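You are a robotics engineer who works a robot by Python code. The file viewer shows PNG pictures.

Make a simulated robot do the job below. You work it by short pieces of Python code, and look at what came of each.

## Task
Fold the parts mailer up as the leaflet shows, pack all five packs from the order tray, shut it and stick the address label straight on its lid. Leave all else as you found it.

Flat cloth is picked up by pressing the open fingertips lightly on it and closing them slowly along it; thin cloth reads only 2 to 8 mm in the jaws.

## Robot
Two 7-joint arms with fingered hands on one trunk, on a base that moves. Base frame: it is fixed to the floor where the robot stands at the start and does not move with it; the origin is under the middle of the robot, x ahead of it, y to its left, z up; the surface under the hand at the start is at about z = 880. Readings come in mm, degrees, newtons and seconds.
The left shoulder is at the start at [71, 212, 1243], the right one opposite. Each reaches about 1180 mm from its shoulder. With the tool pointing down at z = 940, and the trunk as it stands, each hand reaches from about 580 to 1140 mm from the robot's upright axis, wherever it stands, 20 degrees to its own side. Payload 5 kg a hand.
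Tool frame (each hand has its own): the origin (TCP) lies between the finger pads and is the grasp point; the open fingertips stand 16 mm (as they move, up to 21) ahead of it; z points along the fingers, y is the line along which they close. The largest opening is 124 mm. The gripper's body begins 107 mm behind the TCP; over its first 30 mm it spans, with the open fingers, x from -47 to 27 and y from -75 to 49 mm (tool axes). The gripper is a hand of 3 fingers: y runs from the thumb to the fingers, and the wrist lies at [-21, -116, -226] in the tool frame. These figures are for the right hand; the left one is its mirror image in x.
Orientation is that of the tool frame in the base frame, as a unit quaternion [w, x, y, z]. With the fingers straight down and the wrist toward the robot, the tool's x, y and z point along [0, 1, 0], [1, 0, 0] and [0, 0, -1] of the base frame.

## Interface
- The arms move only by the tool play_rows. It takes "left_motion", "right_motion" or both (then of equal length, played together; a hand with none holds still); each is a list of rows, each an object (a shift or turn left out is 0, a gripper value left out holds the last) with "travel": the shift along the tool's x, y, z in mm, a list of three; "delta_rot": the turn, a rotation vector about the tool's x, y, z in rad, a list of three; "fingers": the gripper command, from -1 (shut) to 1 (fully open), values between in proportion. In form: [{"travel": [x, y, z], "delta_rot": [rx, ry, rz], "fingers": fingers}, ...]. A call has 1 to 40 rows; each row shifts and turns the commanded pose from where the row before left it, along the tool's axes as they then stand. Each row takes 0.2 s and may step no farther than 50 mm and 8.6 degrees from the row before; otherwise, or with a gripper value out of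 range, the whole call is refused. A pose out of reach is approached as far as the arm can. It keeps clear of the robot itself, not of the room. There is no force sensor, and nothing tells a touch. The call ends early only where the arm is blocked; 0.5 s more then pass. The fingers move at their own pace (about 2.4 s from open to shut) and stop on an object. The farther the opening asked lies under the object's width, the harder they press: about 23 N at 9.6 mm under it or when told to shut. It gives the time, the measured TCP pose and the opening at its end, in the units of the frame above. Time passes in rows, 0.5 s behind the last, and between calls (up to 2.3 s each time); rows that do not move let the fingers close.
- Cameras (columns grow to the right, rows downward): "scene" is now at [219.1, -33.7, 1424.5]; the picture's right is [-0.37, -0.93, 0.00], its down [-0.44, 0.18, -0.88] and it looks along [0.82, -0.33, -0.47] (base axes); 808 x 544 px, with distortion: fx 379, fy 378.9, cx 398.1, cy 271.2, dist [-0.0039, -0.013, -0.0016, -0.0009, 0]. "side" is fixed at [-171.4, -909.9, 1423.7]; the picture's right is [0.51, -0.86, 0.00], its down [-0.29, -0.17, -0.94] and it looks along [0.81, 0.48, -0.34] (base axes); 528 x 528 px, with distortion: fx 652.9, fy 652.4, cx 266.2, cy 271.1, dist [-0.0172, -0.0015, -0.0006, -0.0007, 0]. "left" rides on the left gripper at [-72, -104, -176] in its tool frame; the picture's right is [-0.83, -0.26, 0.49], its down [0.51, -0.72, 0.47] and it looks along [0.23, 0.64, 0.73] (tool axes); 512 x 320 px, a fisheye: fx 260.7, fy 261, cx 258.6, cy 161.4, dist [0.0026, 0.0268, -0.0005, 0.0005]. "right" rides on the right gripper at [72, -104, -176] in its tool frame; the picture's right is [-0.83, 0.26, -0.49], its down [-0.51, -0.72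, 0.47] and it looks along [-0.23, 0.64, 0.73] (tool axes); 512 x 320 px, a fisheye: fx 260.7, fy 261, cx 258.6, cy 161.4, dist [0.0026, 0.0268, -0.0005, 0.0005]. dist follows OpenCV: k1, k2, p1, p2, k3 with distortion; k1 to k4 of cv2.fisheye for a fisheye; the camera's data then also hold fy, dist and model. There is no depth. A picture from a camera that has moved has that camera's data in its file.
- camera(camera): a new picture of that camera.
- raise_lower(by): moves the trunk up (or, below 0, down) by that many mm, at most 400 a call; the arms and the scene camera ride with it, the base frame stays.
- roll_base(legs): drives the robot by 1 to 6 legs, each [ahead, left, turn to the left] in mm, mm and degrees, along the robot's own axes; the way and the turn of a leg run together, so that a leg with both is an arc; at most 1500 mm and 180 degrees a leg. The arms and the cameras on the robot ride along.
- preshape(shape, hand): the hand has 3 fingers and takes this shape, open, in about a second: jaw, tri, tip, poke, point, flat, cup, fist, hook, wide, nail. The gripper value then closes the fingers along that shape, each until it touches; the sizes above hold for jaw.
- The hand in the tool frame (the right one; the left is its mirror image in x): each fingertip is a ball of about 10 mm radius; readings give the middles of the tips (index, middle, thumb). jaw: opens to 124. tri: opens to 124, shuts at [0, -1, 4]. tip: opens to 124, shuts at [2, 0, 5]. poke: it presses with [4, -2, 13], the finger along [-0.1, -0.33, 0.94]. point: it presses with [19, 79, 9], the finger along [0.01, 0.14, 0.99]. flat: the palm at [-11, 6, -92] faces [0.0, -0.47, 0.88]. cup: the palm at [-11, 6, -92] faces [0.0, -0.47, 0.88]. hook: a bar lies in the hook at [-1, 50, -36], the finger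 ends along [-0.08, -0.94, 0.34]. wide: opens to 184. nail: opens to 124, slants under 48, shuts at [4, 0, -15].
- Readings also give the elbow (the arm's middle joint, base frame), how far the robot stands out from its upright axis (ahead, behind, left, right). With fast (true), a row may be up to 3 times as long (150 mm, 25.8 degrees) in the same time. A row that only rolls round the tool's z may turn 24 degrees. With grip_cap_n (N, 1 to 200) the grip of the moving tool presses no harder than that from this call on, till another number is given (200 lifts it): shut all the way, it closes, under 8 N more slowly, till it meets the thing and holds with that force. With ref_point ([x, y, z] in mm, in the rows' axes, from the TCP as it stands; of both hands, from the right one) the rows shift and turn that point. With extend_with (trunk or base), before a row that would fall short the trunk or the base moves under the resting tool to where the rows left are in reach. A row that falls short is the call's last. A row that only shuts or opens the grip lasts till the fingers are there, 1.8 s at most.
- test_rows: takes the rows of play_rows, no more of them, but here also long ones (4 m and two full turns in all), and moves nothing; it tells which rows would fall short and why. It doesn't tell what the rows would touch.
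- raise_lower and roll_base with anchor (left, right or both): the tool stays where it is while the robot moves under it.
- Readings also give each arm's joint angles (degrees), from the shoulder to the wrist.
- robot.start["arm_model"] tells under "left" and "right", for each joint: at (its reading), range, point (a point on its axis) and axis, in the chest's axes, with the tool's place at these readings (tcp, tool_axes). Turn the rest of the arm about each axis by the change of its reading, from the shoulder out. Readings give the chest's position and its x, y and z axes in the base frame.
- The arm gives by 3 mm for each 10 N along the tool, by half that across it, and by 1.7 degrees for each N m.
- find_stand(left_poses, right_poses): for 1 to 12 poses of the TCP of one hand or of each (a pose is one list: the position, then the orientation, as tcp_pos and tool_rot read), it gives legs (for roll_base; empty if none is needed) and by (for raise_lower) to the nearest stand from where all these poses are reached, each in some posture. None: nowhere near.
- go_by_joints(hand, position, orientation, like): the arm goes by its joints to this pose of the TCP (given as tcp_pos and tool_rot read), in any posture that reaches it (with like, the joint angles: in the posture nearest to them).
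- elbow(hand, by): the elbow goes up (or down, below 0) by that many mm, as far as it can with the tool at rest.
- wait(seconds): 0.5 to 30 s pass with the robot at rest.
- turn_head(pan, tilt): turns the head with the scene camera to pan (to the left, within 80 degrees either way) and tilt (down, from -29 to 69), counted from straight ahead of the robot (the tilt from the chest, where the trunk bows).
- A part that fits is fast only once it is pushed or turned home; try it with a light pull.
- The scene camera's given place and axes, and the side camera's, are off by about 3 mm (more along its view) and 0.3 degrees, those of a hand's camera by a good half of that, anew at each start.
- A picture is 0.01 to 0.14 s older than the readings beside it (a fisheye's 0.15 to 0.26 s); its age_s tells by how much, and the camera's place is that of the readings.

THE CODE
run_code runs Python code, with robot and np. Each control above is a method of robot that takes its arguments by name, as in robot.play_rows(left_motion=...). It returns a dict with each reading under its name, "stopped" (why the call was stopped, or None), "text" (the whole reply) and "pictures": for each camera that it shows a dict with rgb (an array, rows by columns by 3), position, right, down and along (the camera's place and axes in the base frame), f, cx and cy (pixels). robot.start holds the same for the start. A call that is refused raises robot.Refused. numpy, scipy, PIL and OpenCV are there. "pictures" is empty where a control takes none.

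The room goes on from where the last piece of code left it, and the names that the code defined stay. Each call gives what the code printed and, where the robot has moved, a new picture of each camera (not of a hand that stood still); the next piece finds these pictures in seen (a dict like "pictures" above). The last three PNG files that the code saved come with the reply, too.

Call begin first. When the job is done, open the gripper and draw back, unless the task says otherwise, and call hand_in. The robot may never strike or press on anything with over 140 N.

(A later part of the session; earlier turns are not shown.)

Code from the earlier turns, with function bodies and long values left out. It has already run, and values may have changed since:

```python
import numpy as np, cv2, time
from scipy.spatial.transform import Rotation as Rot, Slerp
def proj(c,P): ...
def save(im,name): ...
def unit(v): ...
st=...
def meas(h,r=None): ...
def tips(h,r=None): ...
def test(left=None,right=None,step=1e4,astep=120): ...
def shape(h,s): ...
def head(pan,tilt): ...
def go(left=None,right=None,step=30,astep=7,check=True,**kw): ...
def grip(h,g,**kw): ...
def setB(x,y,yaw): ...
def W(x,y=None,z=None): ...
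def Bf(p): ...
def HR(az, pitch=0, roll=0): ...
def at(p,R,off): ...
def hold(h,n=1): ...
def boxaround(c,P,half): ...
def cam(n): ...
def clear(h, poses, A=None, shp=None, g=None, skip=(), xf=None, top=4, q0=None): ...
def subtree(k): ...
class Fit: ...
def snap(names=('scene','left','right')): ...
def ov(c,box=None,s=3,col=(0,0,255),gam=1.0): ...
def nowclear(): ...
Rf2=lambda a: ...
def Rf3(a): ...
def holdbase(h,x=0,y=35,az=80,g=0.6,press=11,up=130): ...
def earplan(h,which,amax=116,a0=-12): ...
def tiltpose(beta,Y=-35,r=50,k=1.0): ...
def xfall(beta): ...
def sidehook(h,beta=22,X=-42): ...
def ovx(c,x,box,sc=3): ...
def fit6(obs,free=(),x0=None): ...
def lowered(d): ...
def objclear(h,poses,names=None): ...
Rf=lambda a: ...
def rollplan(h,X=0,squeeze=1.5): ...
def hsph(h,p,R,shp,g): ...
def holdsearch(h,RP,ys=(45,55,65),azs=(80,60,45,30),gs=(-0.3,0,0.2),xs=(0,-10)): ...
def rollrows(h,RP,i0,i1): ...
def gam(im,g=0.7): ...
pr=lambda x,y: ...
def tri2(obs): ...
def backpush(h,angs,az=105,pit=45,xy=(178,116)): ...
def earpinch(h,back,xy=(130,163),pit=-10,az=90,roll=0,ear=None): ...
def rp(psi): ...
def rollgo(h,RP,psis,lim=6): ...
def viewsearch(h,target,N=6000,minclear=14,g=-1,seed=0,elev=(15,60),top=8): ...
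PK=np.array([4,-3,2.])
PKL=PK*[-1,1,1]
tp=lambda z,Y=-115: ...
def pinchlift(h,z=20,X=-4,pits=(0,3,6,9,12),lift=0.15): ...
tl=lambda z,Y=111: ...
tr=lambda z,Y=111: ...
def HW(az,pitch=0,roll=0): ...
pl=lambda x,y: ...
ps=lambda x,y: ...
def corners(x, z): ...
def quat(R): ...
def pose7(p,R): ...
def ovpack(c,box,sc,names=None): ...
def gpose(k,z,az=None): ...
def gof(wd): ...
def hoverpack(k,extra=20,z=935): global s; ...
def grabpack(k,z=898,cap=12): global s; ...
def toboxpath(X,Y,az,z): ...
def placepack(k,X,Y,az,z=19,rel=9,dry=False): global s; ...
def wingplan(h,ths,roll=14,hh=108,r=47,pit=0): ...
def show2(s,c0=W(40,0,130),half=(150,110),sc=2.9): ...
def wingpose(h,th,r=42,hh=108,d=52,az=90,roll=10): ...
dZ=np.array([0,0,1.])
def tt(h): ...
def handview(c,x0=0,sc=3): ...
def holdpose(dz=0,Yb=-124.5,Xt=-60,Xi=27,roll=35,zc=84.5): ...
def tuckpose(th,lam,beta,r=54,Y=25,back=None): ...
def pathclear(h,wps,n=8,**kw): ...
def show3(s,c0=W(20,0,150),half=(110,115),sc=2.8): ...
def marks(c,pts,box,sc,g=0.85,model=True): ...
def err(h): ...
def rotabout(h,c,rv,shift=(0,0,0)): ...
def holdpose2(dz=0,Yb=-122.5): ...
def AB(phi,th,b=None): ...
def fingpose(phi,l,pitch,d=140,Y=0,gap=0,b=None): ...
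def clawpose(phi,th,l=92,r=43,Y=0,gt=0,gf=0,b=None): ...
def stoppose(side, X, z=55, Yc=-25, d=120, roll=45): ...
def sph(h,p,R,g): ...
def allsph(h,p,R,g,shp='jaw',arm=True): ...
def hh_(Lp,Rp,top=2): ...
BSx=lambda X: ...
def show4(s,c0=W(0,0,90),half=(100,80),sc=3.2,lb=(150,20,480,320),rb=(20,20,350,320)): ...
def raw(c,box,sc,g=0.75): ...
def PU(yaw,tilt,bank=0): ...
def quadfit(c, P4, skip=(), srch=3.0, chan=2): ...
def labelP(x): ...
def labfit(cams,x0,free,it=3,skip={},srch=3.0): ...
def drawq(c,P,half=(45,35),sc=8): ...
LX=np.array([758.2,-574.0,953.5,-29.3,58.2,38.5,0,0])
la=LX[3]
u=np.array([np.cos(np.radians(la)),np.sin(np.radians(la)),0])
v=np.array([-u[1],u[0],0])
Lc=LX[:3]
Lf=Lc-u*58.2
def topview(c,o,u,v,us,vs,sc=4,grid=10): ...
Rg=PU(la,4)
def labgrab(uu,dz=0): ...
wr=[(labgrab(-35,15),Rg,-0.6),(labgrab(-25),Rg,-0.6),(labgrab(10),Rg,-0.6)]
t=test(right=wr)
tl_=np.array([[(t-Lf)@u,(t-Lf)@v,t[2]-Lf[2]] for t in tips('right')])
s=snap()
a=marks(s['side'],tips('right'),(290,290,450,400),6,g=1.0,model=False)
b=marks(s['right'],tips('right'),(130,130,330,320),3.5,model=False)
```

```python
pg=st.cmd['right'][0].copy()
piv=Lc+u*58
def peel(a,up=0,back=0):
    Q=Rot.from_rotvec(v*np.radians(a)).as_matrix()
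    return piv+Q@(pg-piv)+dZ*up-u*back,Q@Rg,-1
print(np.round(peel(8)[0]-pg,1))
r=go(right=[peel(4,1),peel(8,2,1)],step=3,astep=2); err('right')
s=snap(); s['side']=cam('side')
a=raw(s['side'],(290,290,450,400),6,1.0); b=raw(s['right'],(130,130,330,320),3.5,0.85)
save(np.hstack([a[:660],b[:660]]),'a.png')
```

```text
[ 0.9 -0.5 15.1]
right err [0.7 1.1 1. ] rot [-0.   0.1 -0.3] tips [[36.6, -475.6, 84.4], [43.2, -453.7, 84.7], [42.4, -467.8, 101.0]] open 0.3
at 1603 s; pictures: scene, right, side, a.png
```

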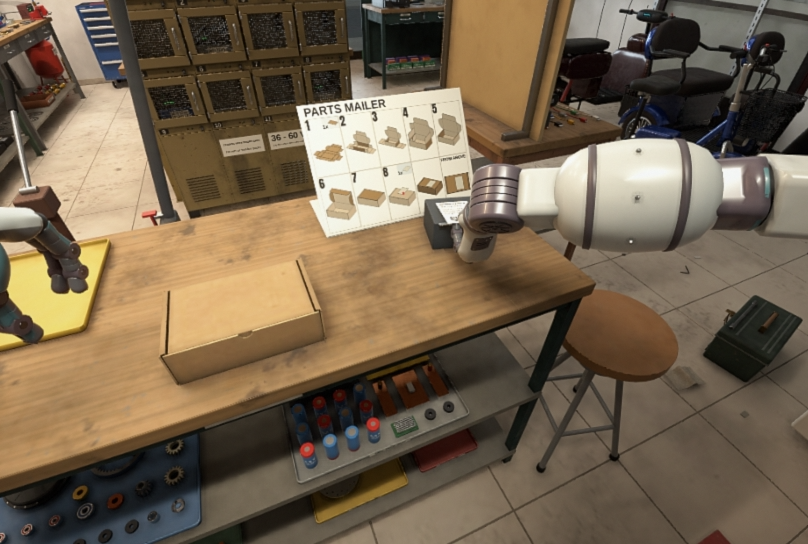

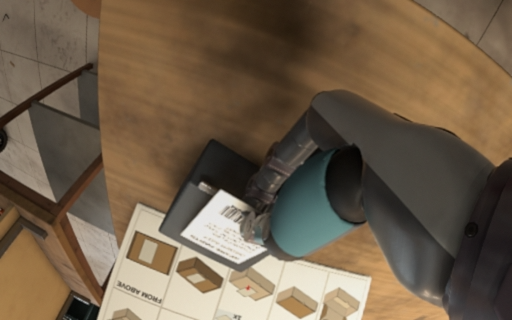

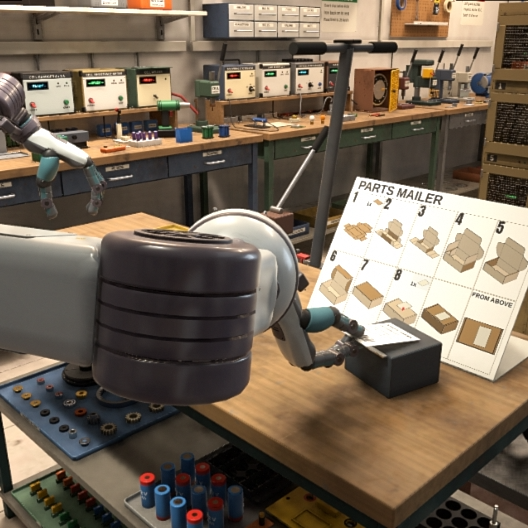

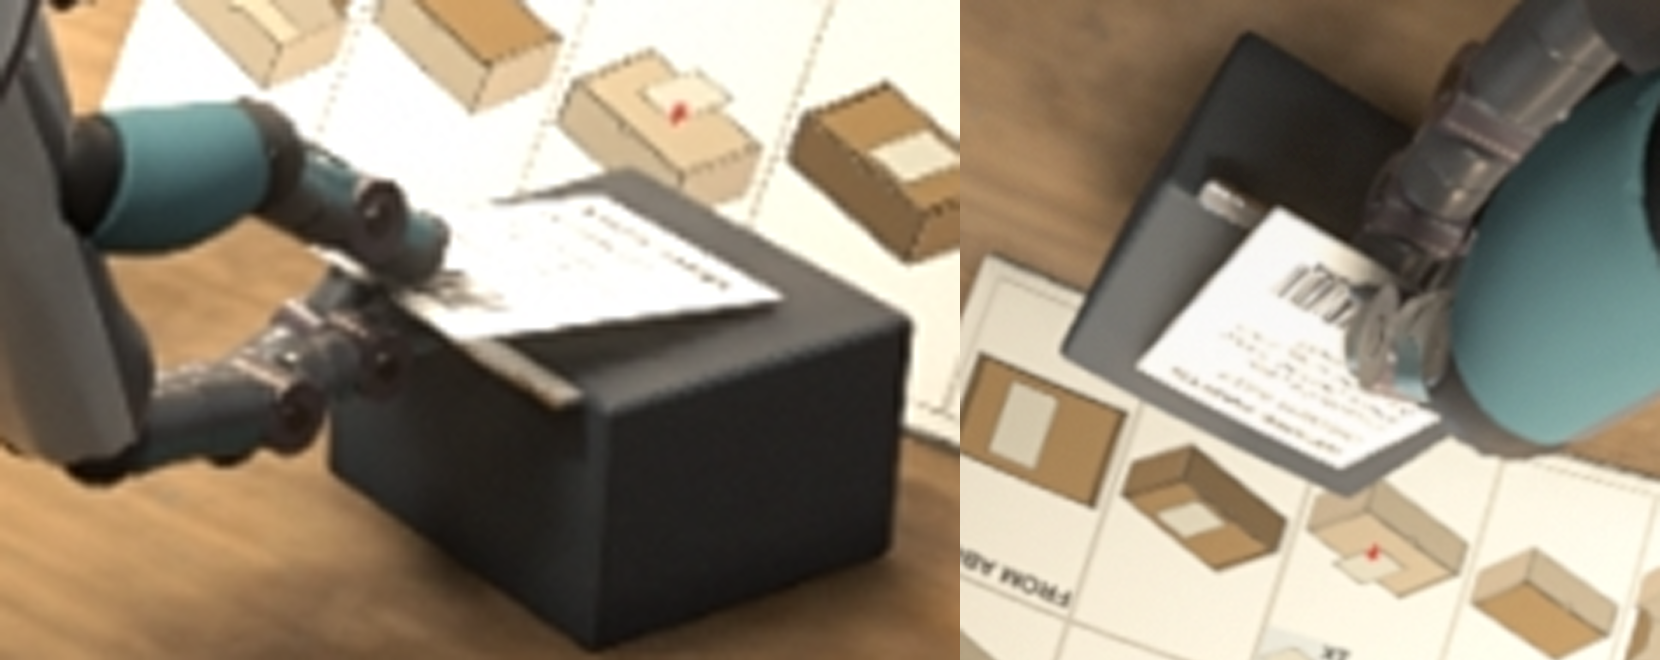

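```python
p,R=st.cmd['right']
up=(p+dZ*60-u*20,R,-1)
hov=(W(-75,-18,150),PU(st.Byaw,14),-1)
pathclear('right',[up,hov])
t=test(right=[up,hov]); print(t[:60]); assert 'every row' in t
r=go(right=[up],step=10); r=go(right=[hov],step=18,astep=4); err('right')
head(0,45)
s=snap(); s['side']=cam('side')
a=raw(s['scene'],boxaround(s['scene'],W(0,0,100),(110,80)),4,1.0); b=raw(s['right'],(60,107,360,320),3,0.85)
save(np.hstack([a[:639],b[:639]]),'a.png')
```

```text
right clear: [('middletip/disp', 8, 0), ('indextip/disp', 8, 0), ('index1/disp', 12, 0), ('middle1/disp', 14, 0)]
right {'leaflet': (190, 'middletip', 0), 'disp': (7, 'middletip', 0), 'table(arm)': (198, 'wristj', 0)}
every row is in reach
right fingertips at the last pose, as 
right err [1.4 3.2 1.2] rot [-0.   0.   0.1] tips [[-70.9, -23.4, 144.8], [-70.6, 1.2, 143.0], [-68.1, -15.7, 158.5]] open 0.0
at 1612 s; pictures: scene, right, side, a.png
```

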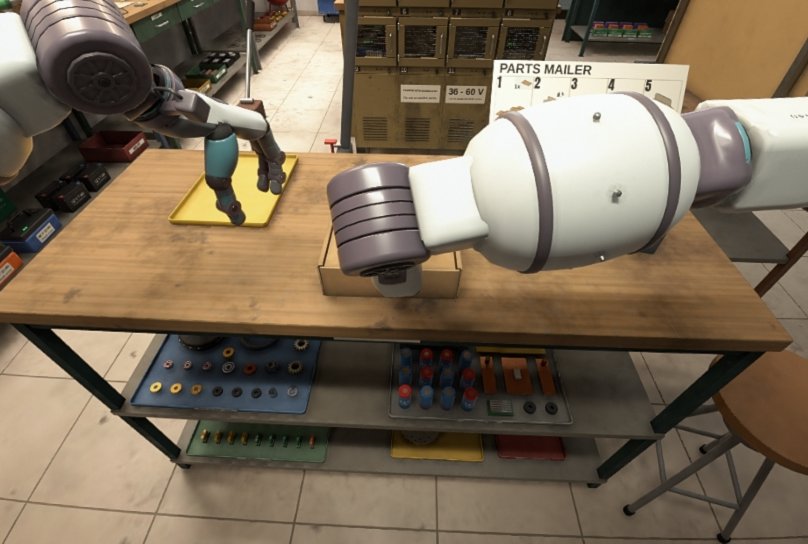

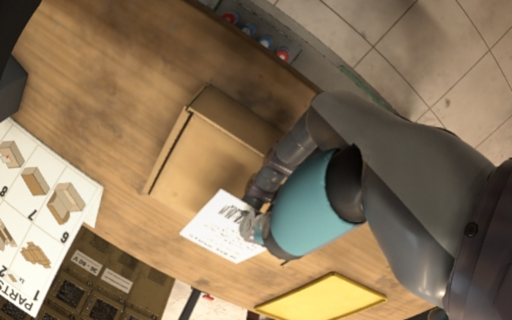

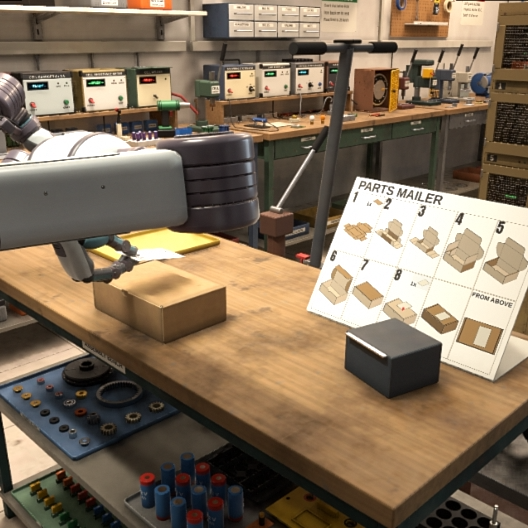

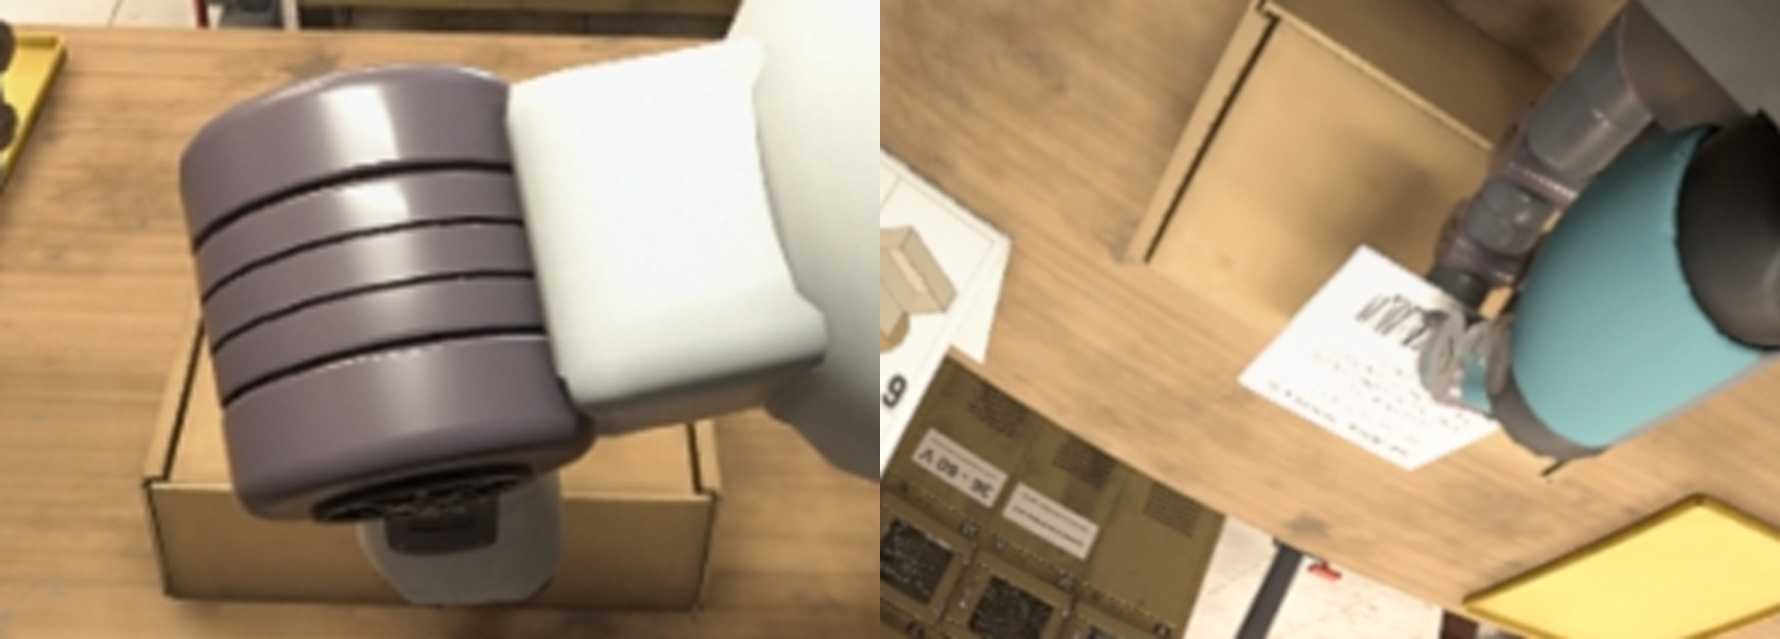

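```python
shape('left','poke')
print(PK,PKL,tt('left').tolist(),st.g['left'])
RL=HR(-85,10,0)
def pin(X,Y,z): return at(W(X,Y,z),RL,PKL),RL,st.g['left']
w=pin(70,95,150)
pathclear('left',[w],shp='poke')
Rp=(*st.cmd['right'],-1); print(hh_((w[0],w[1],-1),Rp), hh_((*pin(48,-18,88)[:2],-1),(W(-50,-18,105),PU(st.Byaw,16),-1)))
t=test(left=[w,pin(48,-18,88)]); print(t[:60]); assert 'every row' in t
r=go(left=[w],step=20)
s=snap(); s['side']=cam('side')
save(raw(s['left'],(150,0,512,320),3,0.9),'a.png')
```

```text
[ 4. -3.  2.] [-4. -3.  2.] [[-3.1, 8.0, 6.3], [13.2, -4.0, -51.3], [-15.3, -0.2, -44.8]] 1.0
left clear: [('indextip/lid', 64, 7), ('indextip/back', 64, 7), ('indextip/wL', 65, 7), ('indextip/tL', 66, 7)]
left {'leaflet': (334, 'middle0', 7), 'disp': (473, 'middle0', 7), 'table(arm)': (246, 'fore', 7)}
[('index1|middletip', 139), ('indextip|middletip', 140)] [('index1|thumbtip', 69), ('index0|thumbtip', 70)]
every row is in reach
left fingertips at the last pose, as n
at 1616 s; pictures: scene, left, side, a.png
```

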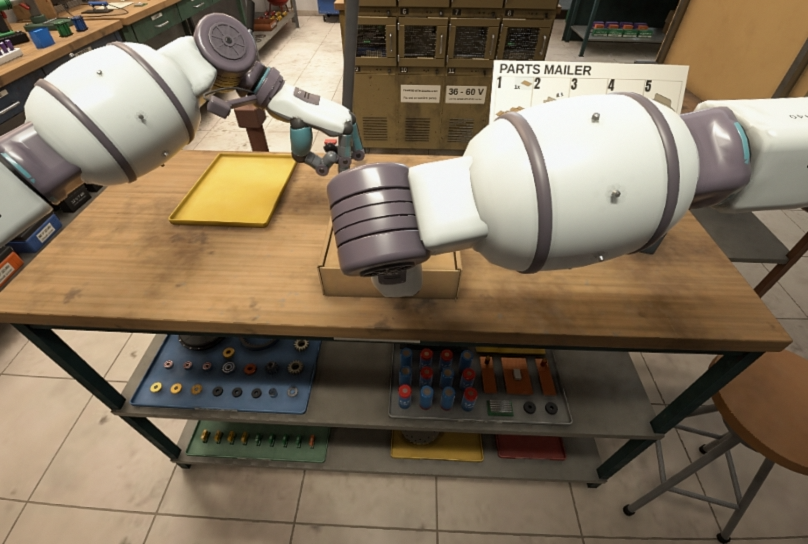

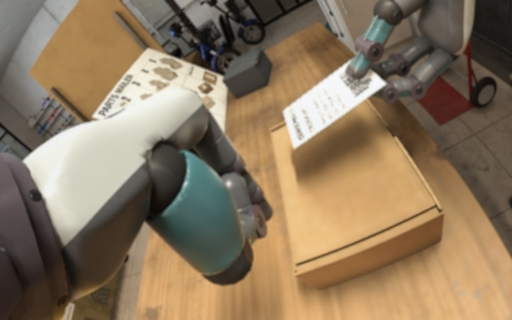

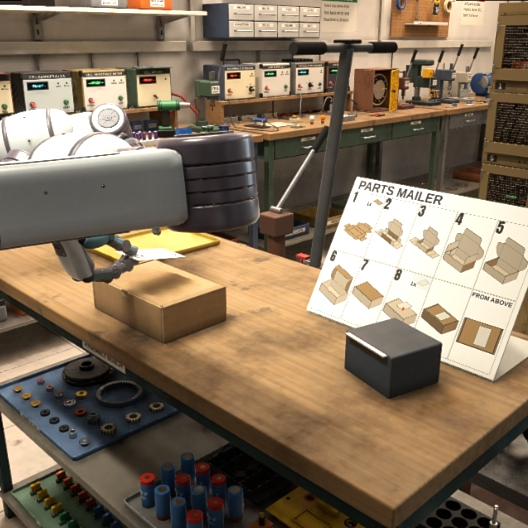

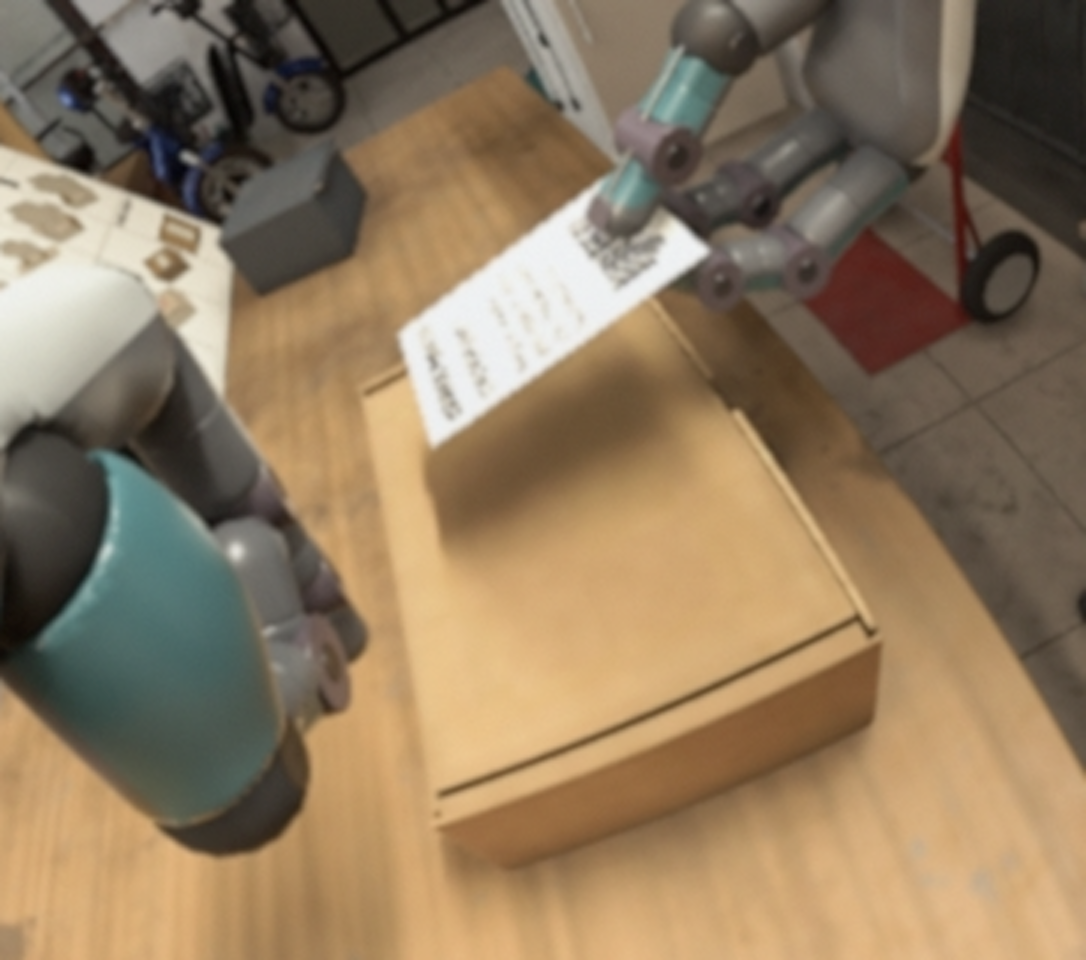

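```python
grip('left',-1); hold('left',2); print(tt('left').tolist())
s=snap(); s['side']=cam('side')
st.A.update(AB(0,88,b=89.5)); st.A['front']=88
f=Fit([s['left'],s['right'],s['scene']]); f.pose(['front','sL','sR','tL','tR','lid','back'],rng=4,yr=1.5); f.refine(['front','back'],pose=True,names=['front','sL','sR','tL','tR','lid','back'])
p,R=meas('right')
c0=p+R@[0,0,4.5+58.2-12.5]
x0=[*c0,st.Byaw,58.2,38.5,10,0]
cams={k:s[k] for k in ['left','right']}
xl,rm,n=labfit(cams,x0,[0,1,2,3,6,7],it=4,srch=5,skip={'right':()}); print(np.round(xl,1),rm,n,'B',np.round(Bf(xl[:3]),1),xl[3]-st.Byaw)
P=labelP(xl); print(np.round([Bf(q) for q in P],1)); print(np.round((P-p)@R,1))
def ovl(c,box,sc,P):
    im=ov(c,box,sc,gam=0.9).copy()
    for q in proj(c,P): cv2.circle(im,(int((q[0]+0.5-box[0])*sc),int((q[1]+0.5-box[1])*sc)),4,(255,0,0),1)
    return im
a=ovl(s['left'],(250,50,460,300),3.6,P); b=ovl(s['right'],(120,60,330,310),3.6,P); save(np.hstack([a,b]),'a.png')
```

```text
[[-3.4, 1.7, 4.3], [13.1, -3.9, -57.0], [-9.1, -3.9, -50.5]]
B [781.8 -82.7] -14.05 T [141.2  49.4] {'front': (89.0, np.float64(0.85)), 'back': (89.5, 0.0)} score 0.70
[ 753.9  -96.2 1022.6  -13.6   58.2   38.5    9.6   -0.5] 0.5645394991198489 114 B [-23.8 -19.9 142.6] 0.4530999428381417
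[[-81.6  18.2 152. ]
 [-80.9 -58.8 152.6]
 [ 33.9 -57.9 133.2]
 [ 33.2  19.1 132.6]]
[[-37.8   2.3  -7.3]
 [ 39.2   1.9  -8.5]
 [ 41.   -7.3 107.5]
 [-36.   -6.9 108.7]]
at 1618 s; pictures: scene, side, a.png
```

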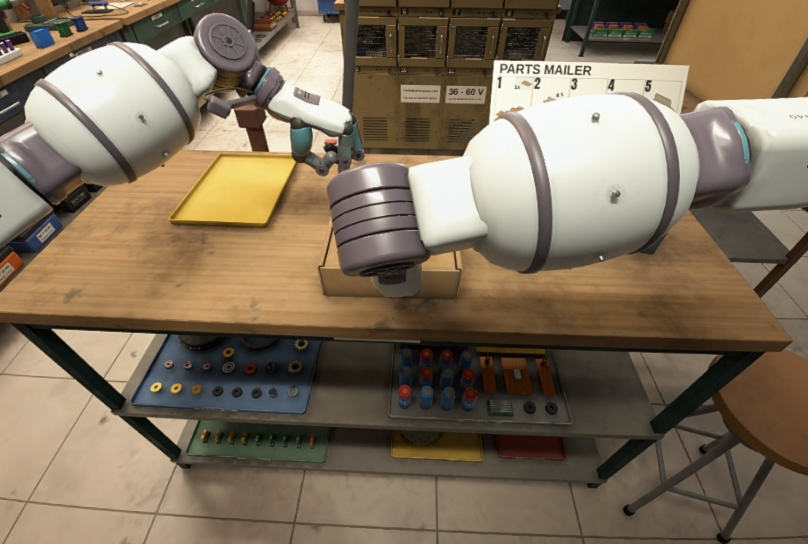

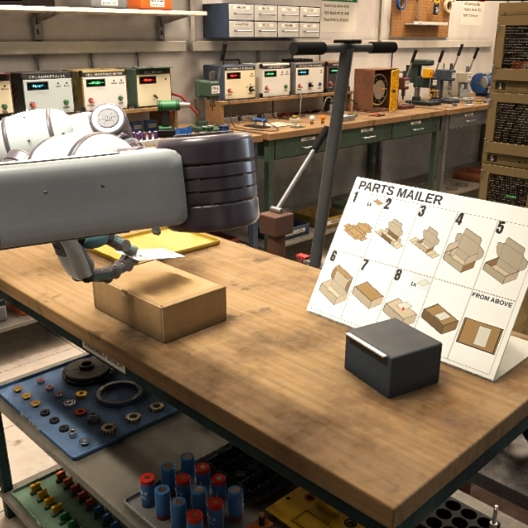

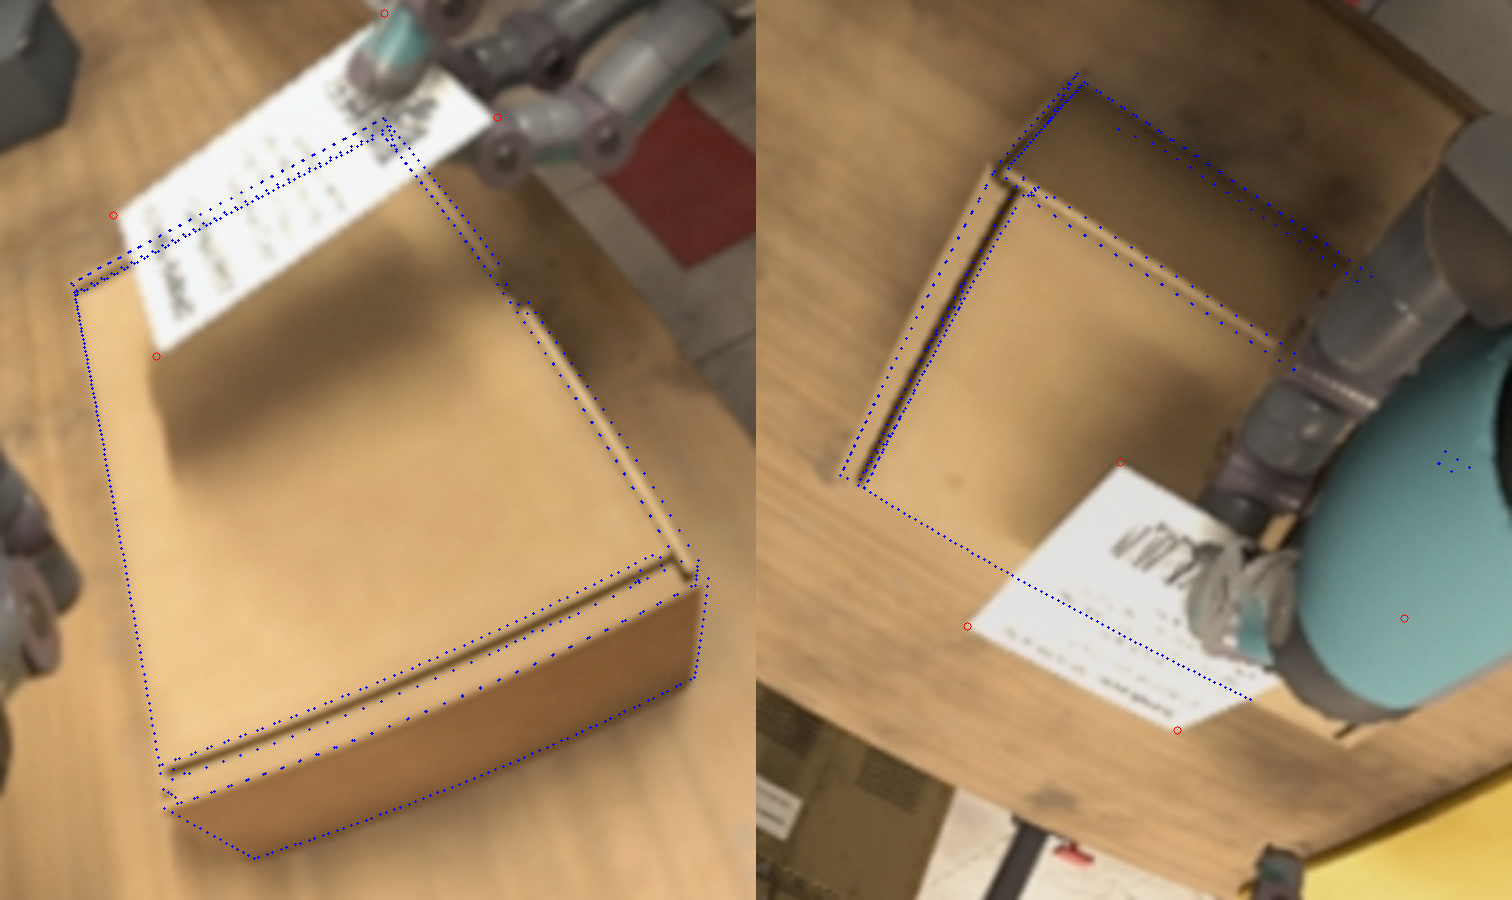

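```python
p,R=meas('right'); PT_=(P-p)@R   # label corners in the tool frame
lc=PT_.mean(0); lu=unit((PT_[2]+PT_[3]-PT_[0]-PT_[1])); lv=unit(PT_[0]+PT_[3]-PT_[1]-PT_[2]); lv=unit(lv-lu*(lu@lv)); Ml=np.stack([lu,lv,np.cross(lu,lv)],1)
far=lc+lu*58.2
def labpose(Xf,Y,z,pit,dyaw=0):
    Rw=st.BR@Rot.from_euler('ZY',[dyaw,pit],degrees=True).as_matrix(); R=Rw@Ml.T
    return W(Xf,Y,z)-R@far,R
for pit in [12,14,16,18,20]:
    pp,RR_=labpose(59,-18,75.8,pit); print(pit,np.round(Bf(pp),1),end=' '); clear('right',[(pp,RR_)],g=-1,top=5)
print(tt('right').tolist())
```

```text
12 [-46.7 -17.2  99.8] right clear: [('middle1/lid', -11, 0), ('middle1/tuck', -11, 0), ('index1/front', -4, 0), ('index1/lid', -4, 0), ('middle1/front', -3, 0)]
14 [-45.8 -17.2 103.4] right clear: [('middle1/lid', -7, 0), ('middle1/tuck', -7, 0), ('middle1/front', -1, 0), ('index1/front', 0, 0), ('index1/lid', 0, 0)]
16 [-44.8 -17.2 107.1] right clear: [('middle1/lid', -2, 0), ('middle1/tuck', -2, 0), ('middle1/front', 1, 0), ('index1/lid', 5, 0), ('middletip/lid', 5, 0)]
18 [-43.6 -17.2 110.7] right clear: [('middle1/lid', 2, 0), ('middle1/tuck', 2, 0), ('middle1/front', 4, 0), ('middle0/front', 8, 0), ('index1/lid', 9, 0)]
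20 [-42.3 -17.2 114.2] right clear: [('middle1/lid', 7, 0), ('middle1/tuck', 7, 0), ('middle1/front', 8, 0), ('middle0/front', 11, 0), ('index1/lid', 12, 0)]
[[8.6, 5.6, 4.1], [-15.0, 6.5, 3.6], [1.2, -10.2, 3.6]]
at 1618 s; pictures: none, as the robot has not moved
```

```python
setB(782.2,-83.5,-13.5)
dY=W(0,1,0)-W(0,0,0); dX=W(1,0,0)-W(0,0,0)
w1=(*labpose(59,-18,95,20.5),-1); w2=(*labpose(59,-18,80,20.5),-1)
pathclear('right',[w1,w2]); t=test(right=[w1,w2]); print(t[:40]); assert 'every row' in t
r=go(right=[w1],step=10,astep=3); r=go(right=[w2],step=5); err('right')
s=snap(); s['side']=cam('side')
p,R=meas('right'); Pw=p+PT_@R.T
def xof(Pw):
    c=Pw.mean(0); a=unit(Pw[2]+Pw[3]-Pw[0]-Pw[1]); b=unit(Pw[0]+Pw[3]-Pw[1]-Pw[2]); b=unit(b-a*(a@b))
    e=Rot.from_matrix(np.stack([a,b,np.cross(a,b)],1)).as_euler('ZYX',degrees=True); return [*c,e[0],58.2,38.5,e[1],e[2]]
x0=xof(Pw); print(np.round(x0,1))
xl,rm,n=labfit({k:s[k] for k in ['left','right']},x0,[0,1,2,3,6,7],it=3,srch=3); print(np.round(xl,1),rm,n)
P=labelP(xl); print(np.round([Bf(q) for q in P],1))
save(np.hstack([topview(s[k],W(0,0,75.6),dX,dY,(-95,95),(-130,130),sc=3.5) for k in ['left','right']]),'a.png')
```

```text
right clear: [('middle1/lid', 12, 15), ('middle1/tuck', 12, 15), ('middle1/front', 13, 15), ('middle0/front', 15, 15)]
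right {'leaflet': (337, 'indextip', 15), 'disp': (333, 'elbow', 15), 'table(arm)': (271, 'fore', 15)}
every row is in reach
right fingertips a
right err [ 0.1  1.2 -0.4] rot [ 0.3  0.2 -0.1] tips [[-40.5, -24.4, 111.9], [-41.6, -0.8, 111.7], [-34.3, -17.2, 126.6]] open 0.1
[ 782.7 -100.9  979.8  -13.5   58.2   38.5   20.7    0.3]
[ 781.4 -102.3  983.2  -14.    58.2   38.5   21.3   -0. ] 0.3968483711349816 113
[[-50.3  20.5 124.3]
 [-51.  -56.5 124.4]
 [ 57.5 -57.5  82.1]
 [ 58.2  19.5  82.1]]
at 1620 s; pictures: scene, right, side, a.png
```

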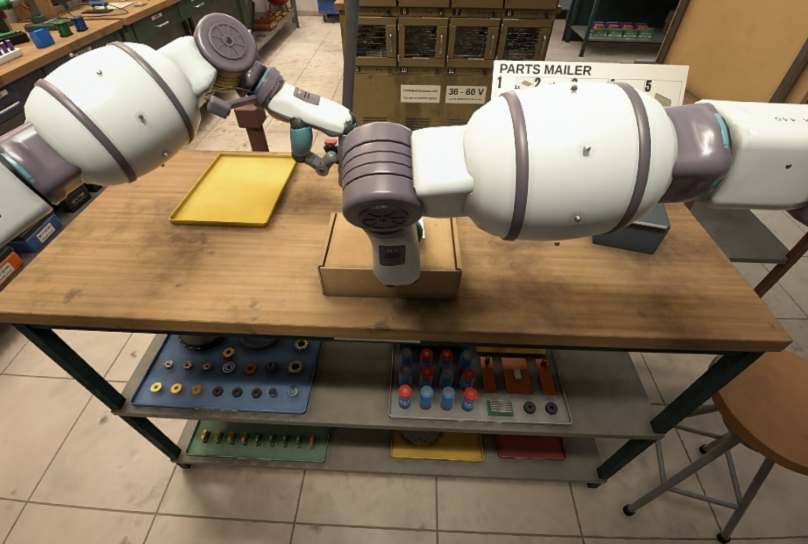

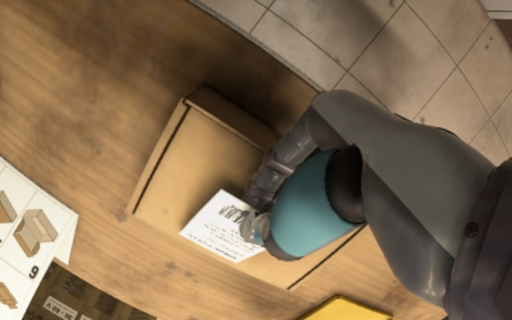

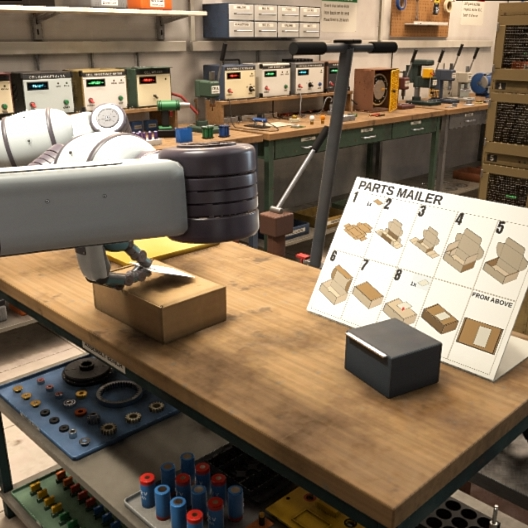

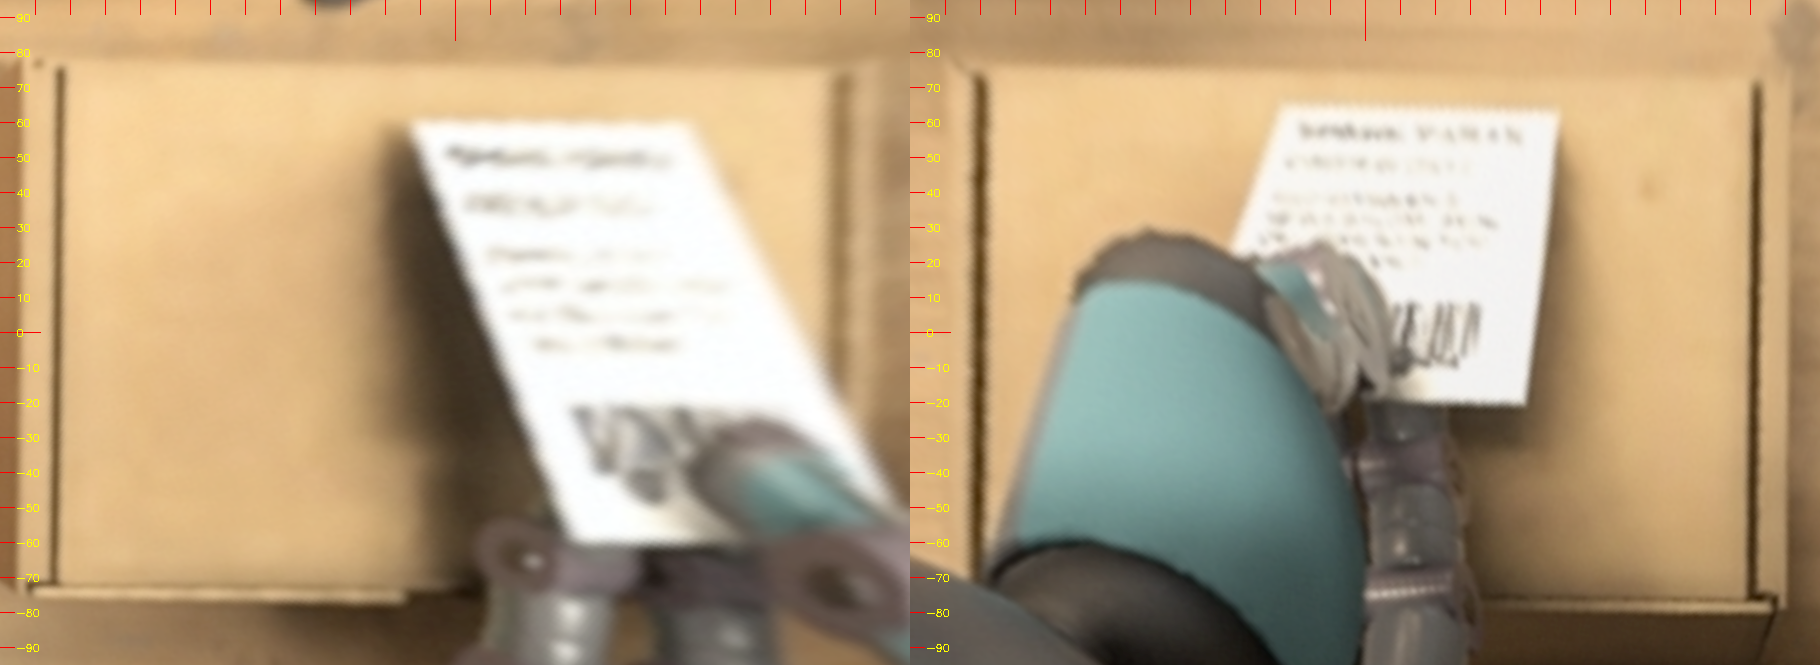

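```python
setB(782.2,-83.3,-14.05)
dY=W(0,1,0)-W(0,0,0); dX=W(1,0,0)-W(0,0,0)
p,R=st.cmd['right']
r=go(right=[(p-dZ*6.3,R,-1)],step=2); err('right')
PKo=tt('left')[0].astype(float); RL=HR(-88,10,0)
def pin(X,Y,z): return at(W(X,Y,z),RL,PKo),RL,-1
wl=[pin(56,30,125),pin(52,-18,104)]
print(hh_((*pin(52,-18,88)[:2],-1),(*st.cmd['right'],-1)))
r=go(left=wl,step=12); err('left')
s=snap(); s['side']=cam('side')
p,R=meas('right'); x0=xof(p+PT_@R.T); x0[2]+=2
xl,rm,n=labfit({k:s[k] for k in ['left','right']},x0,[0,1,2,3,6,7],it=3,srch=3); P=labelP(xl); print(np.round([Bf(q) for q in P],1),rm,n)
a=raw(s['left'],(200,80,440,300),3.2,0.9); b=raw(s['right'],(110,100,350,320),3.2,0.9); c=raw(s['side'],(90,215,240,345),5.4,1.0)
save(np.hstack([a[:700],b[:700],c[:700,150:600]]),'a.png')
```

```text
right err [2.  0.9 1. ] rot [ 0.3  0.2 -0.1] tips [[-38.3, -25.3, 107.0], [-39.6, -1.7, 106.8], [-32.2, -18.0, 121.7]] open 0.1
[('index1|thumbtip', 60), ('index0|thumbtip', 61)]
left err [-0.7 -1.   0.3] rot [ 0.2  0.1 -0.2] tips [[51.3, -18.9, 104.3], [67.4, -2.5, 163.7], [45.2, -4.3, 157.3]] open 0.0
[[-49.   20.7 118.7]
 [-49.5 -56.3 118. ]
 [ 58.9 -56.6  75.5]
 [ 59.3  20.4  76.1]] 0.4739844485481436 106
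at 1624 s; pictures: scene, right, left, side, a.png
```

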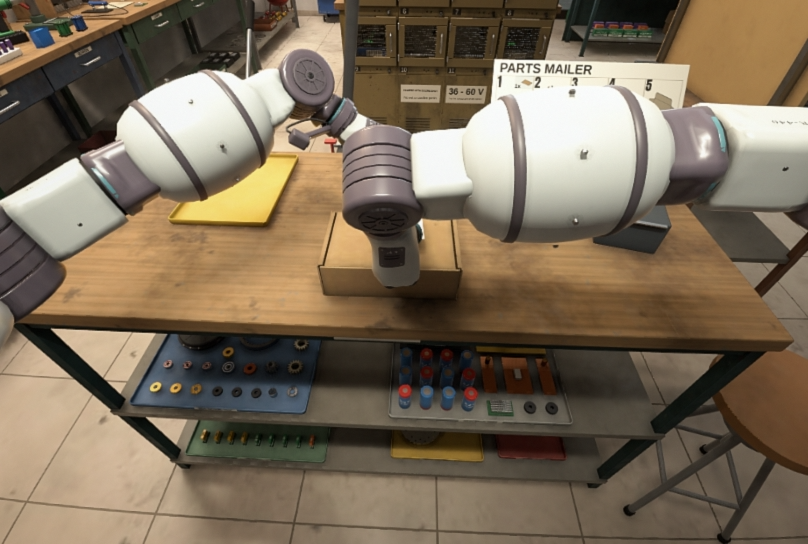

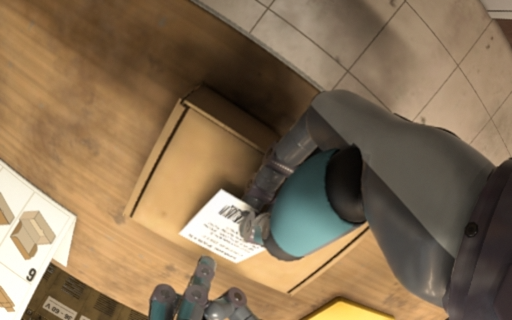

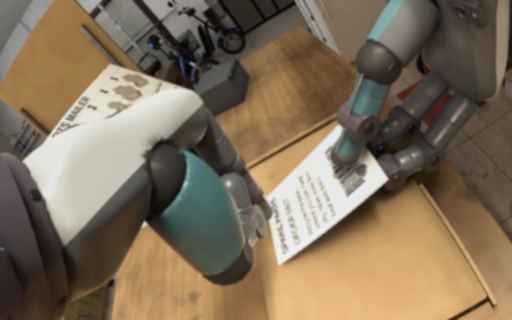

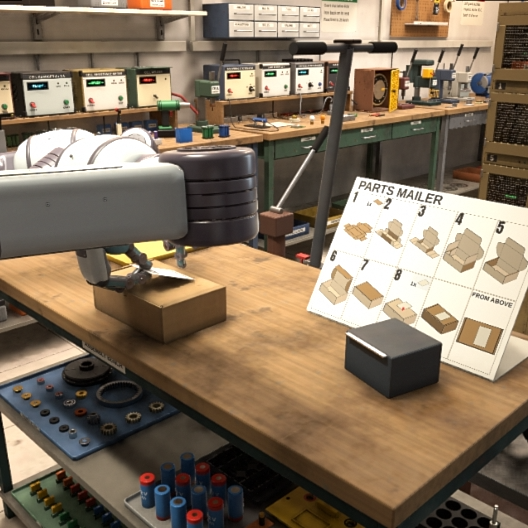

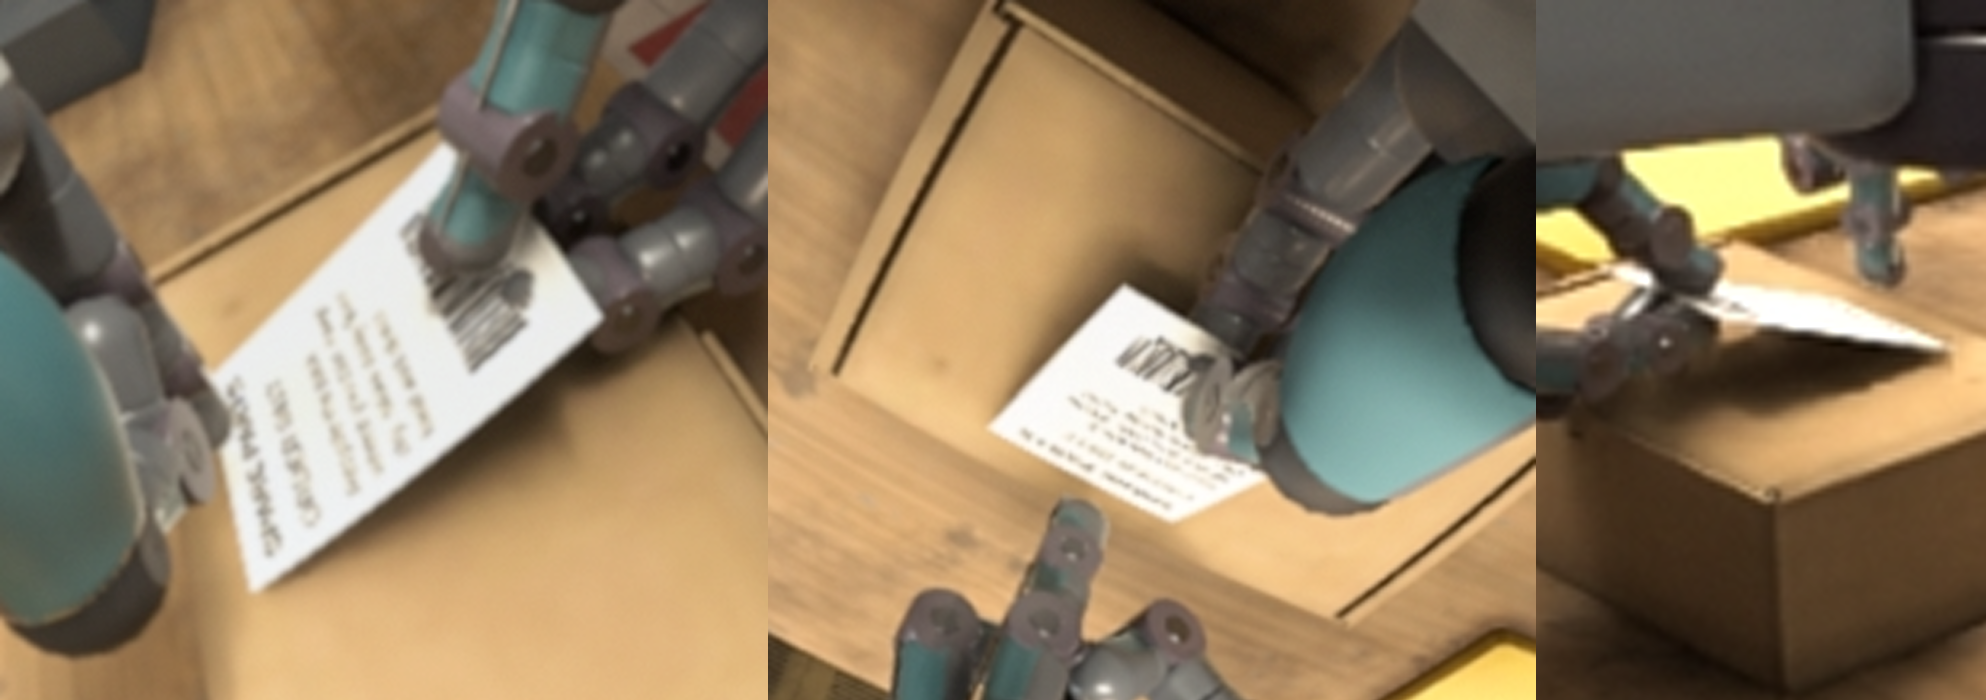

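```python
r=go(left=[pin(52.5,-17.5,93)],step=4); err('left')
r=go(left=[pin(52.5,-17.5,87.5)],step=1.5); err('left'); err('right')
s=snap(); s['side']=cam('side')
xl,rm,n=labfit({k:s[k] for k in ['left','right']},xl,[0,1,2,3,6,7],it=3,srch=3); P=labelP(xl); print(np.round([Bf(q) for q in P],1),rm,n)
def lview(s):
    a=raw(s['left'],(200,80,440,300),3.2,0.9); b=raw(s['right'],(110,100,350,320),3.2,0.9); c=raw(s['side'],(90,215,240,345),5.4,1.0)
    save(np.hstack([a[:700],b[:700],c[:700,150:600]]),'a.png')
lview(s)
```

```text
left err [ 0.4  1.3 -0.3] rot [ 0.2  0.1 -0.2] tips [[52.9, -16.2, 92.7], [69.0, 0.3, 152.1], [46.8, -1.5, 145.7]] open 0.0
left err [1.2 1.1 3.3] rot [ 0.1  0.1 -0.2] tips [[53.6, -16.4, 90.8], [69.7, 0.2, 150.2], [47.6, -1.6, 143.8]] open 0.0
right err [1.6 0.7 1.1] rot [ 0.3  0.2 -0.1] tips [[-39.4, -24.9, 106.8], [-39.9, -1.9, 106.9], [-32.5, -18.2, 121.8]] open 0.0
[[-49.5  21.  117. ]
 [-49.  -56.  115.8]
 [ 59.5 -54.7  73.7]
 [ 59.1  22.3  74.9]] 0.4596599293301527 91
at 1626 s; pictures: scene, left, side, a.png
```

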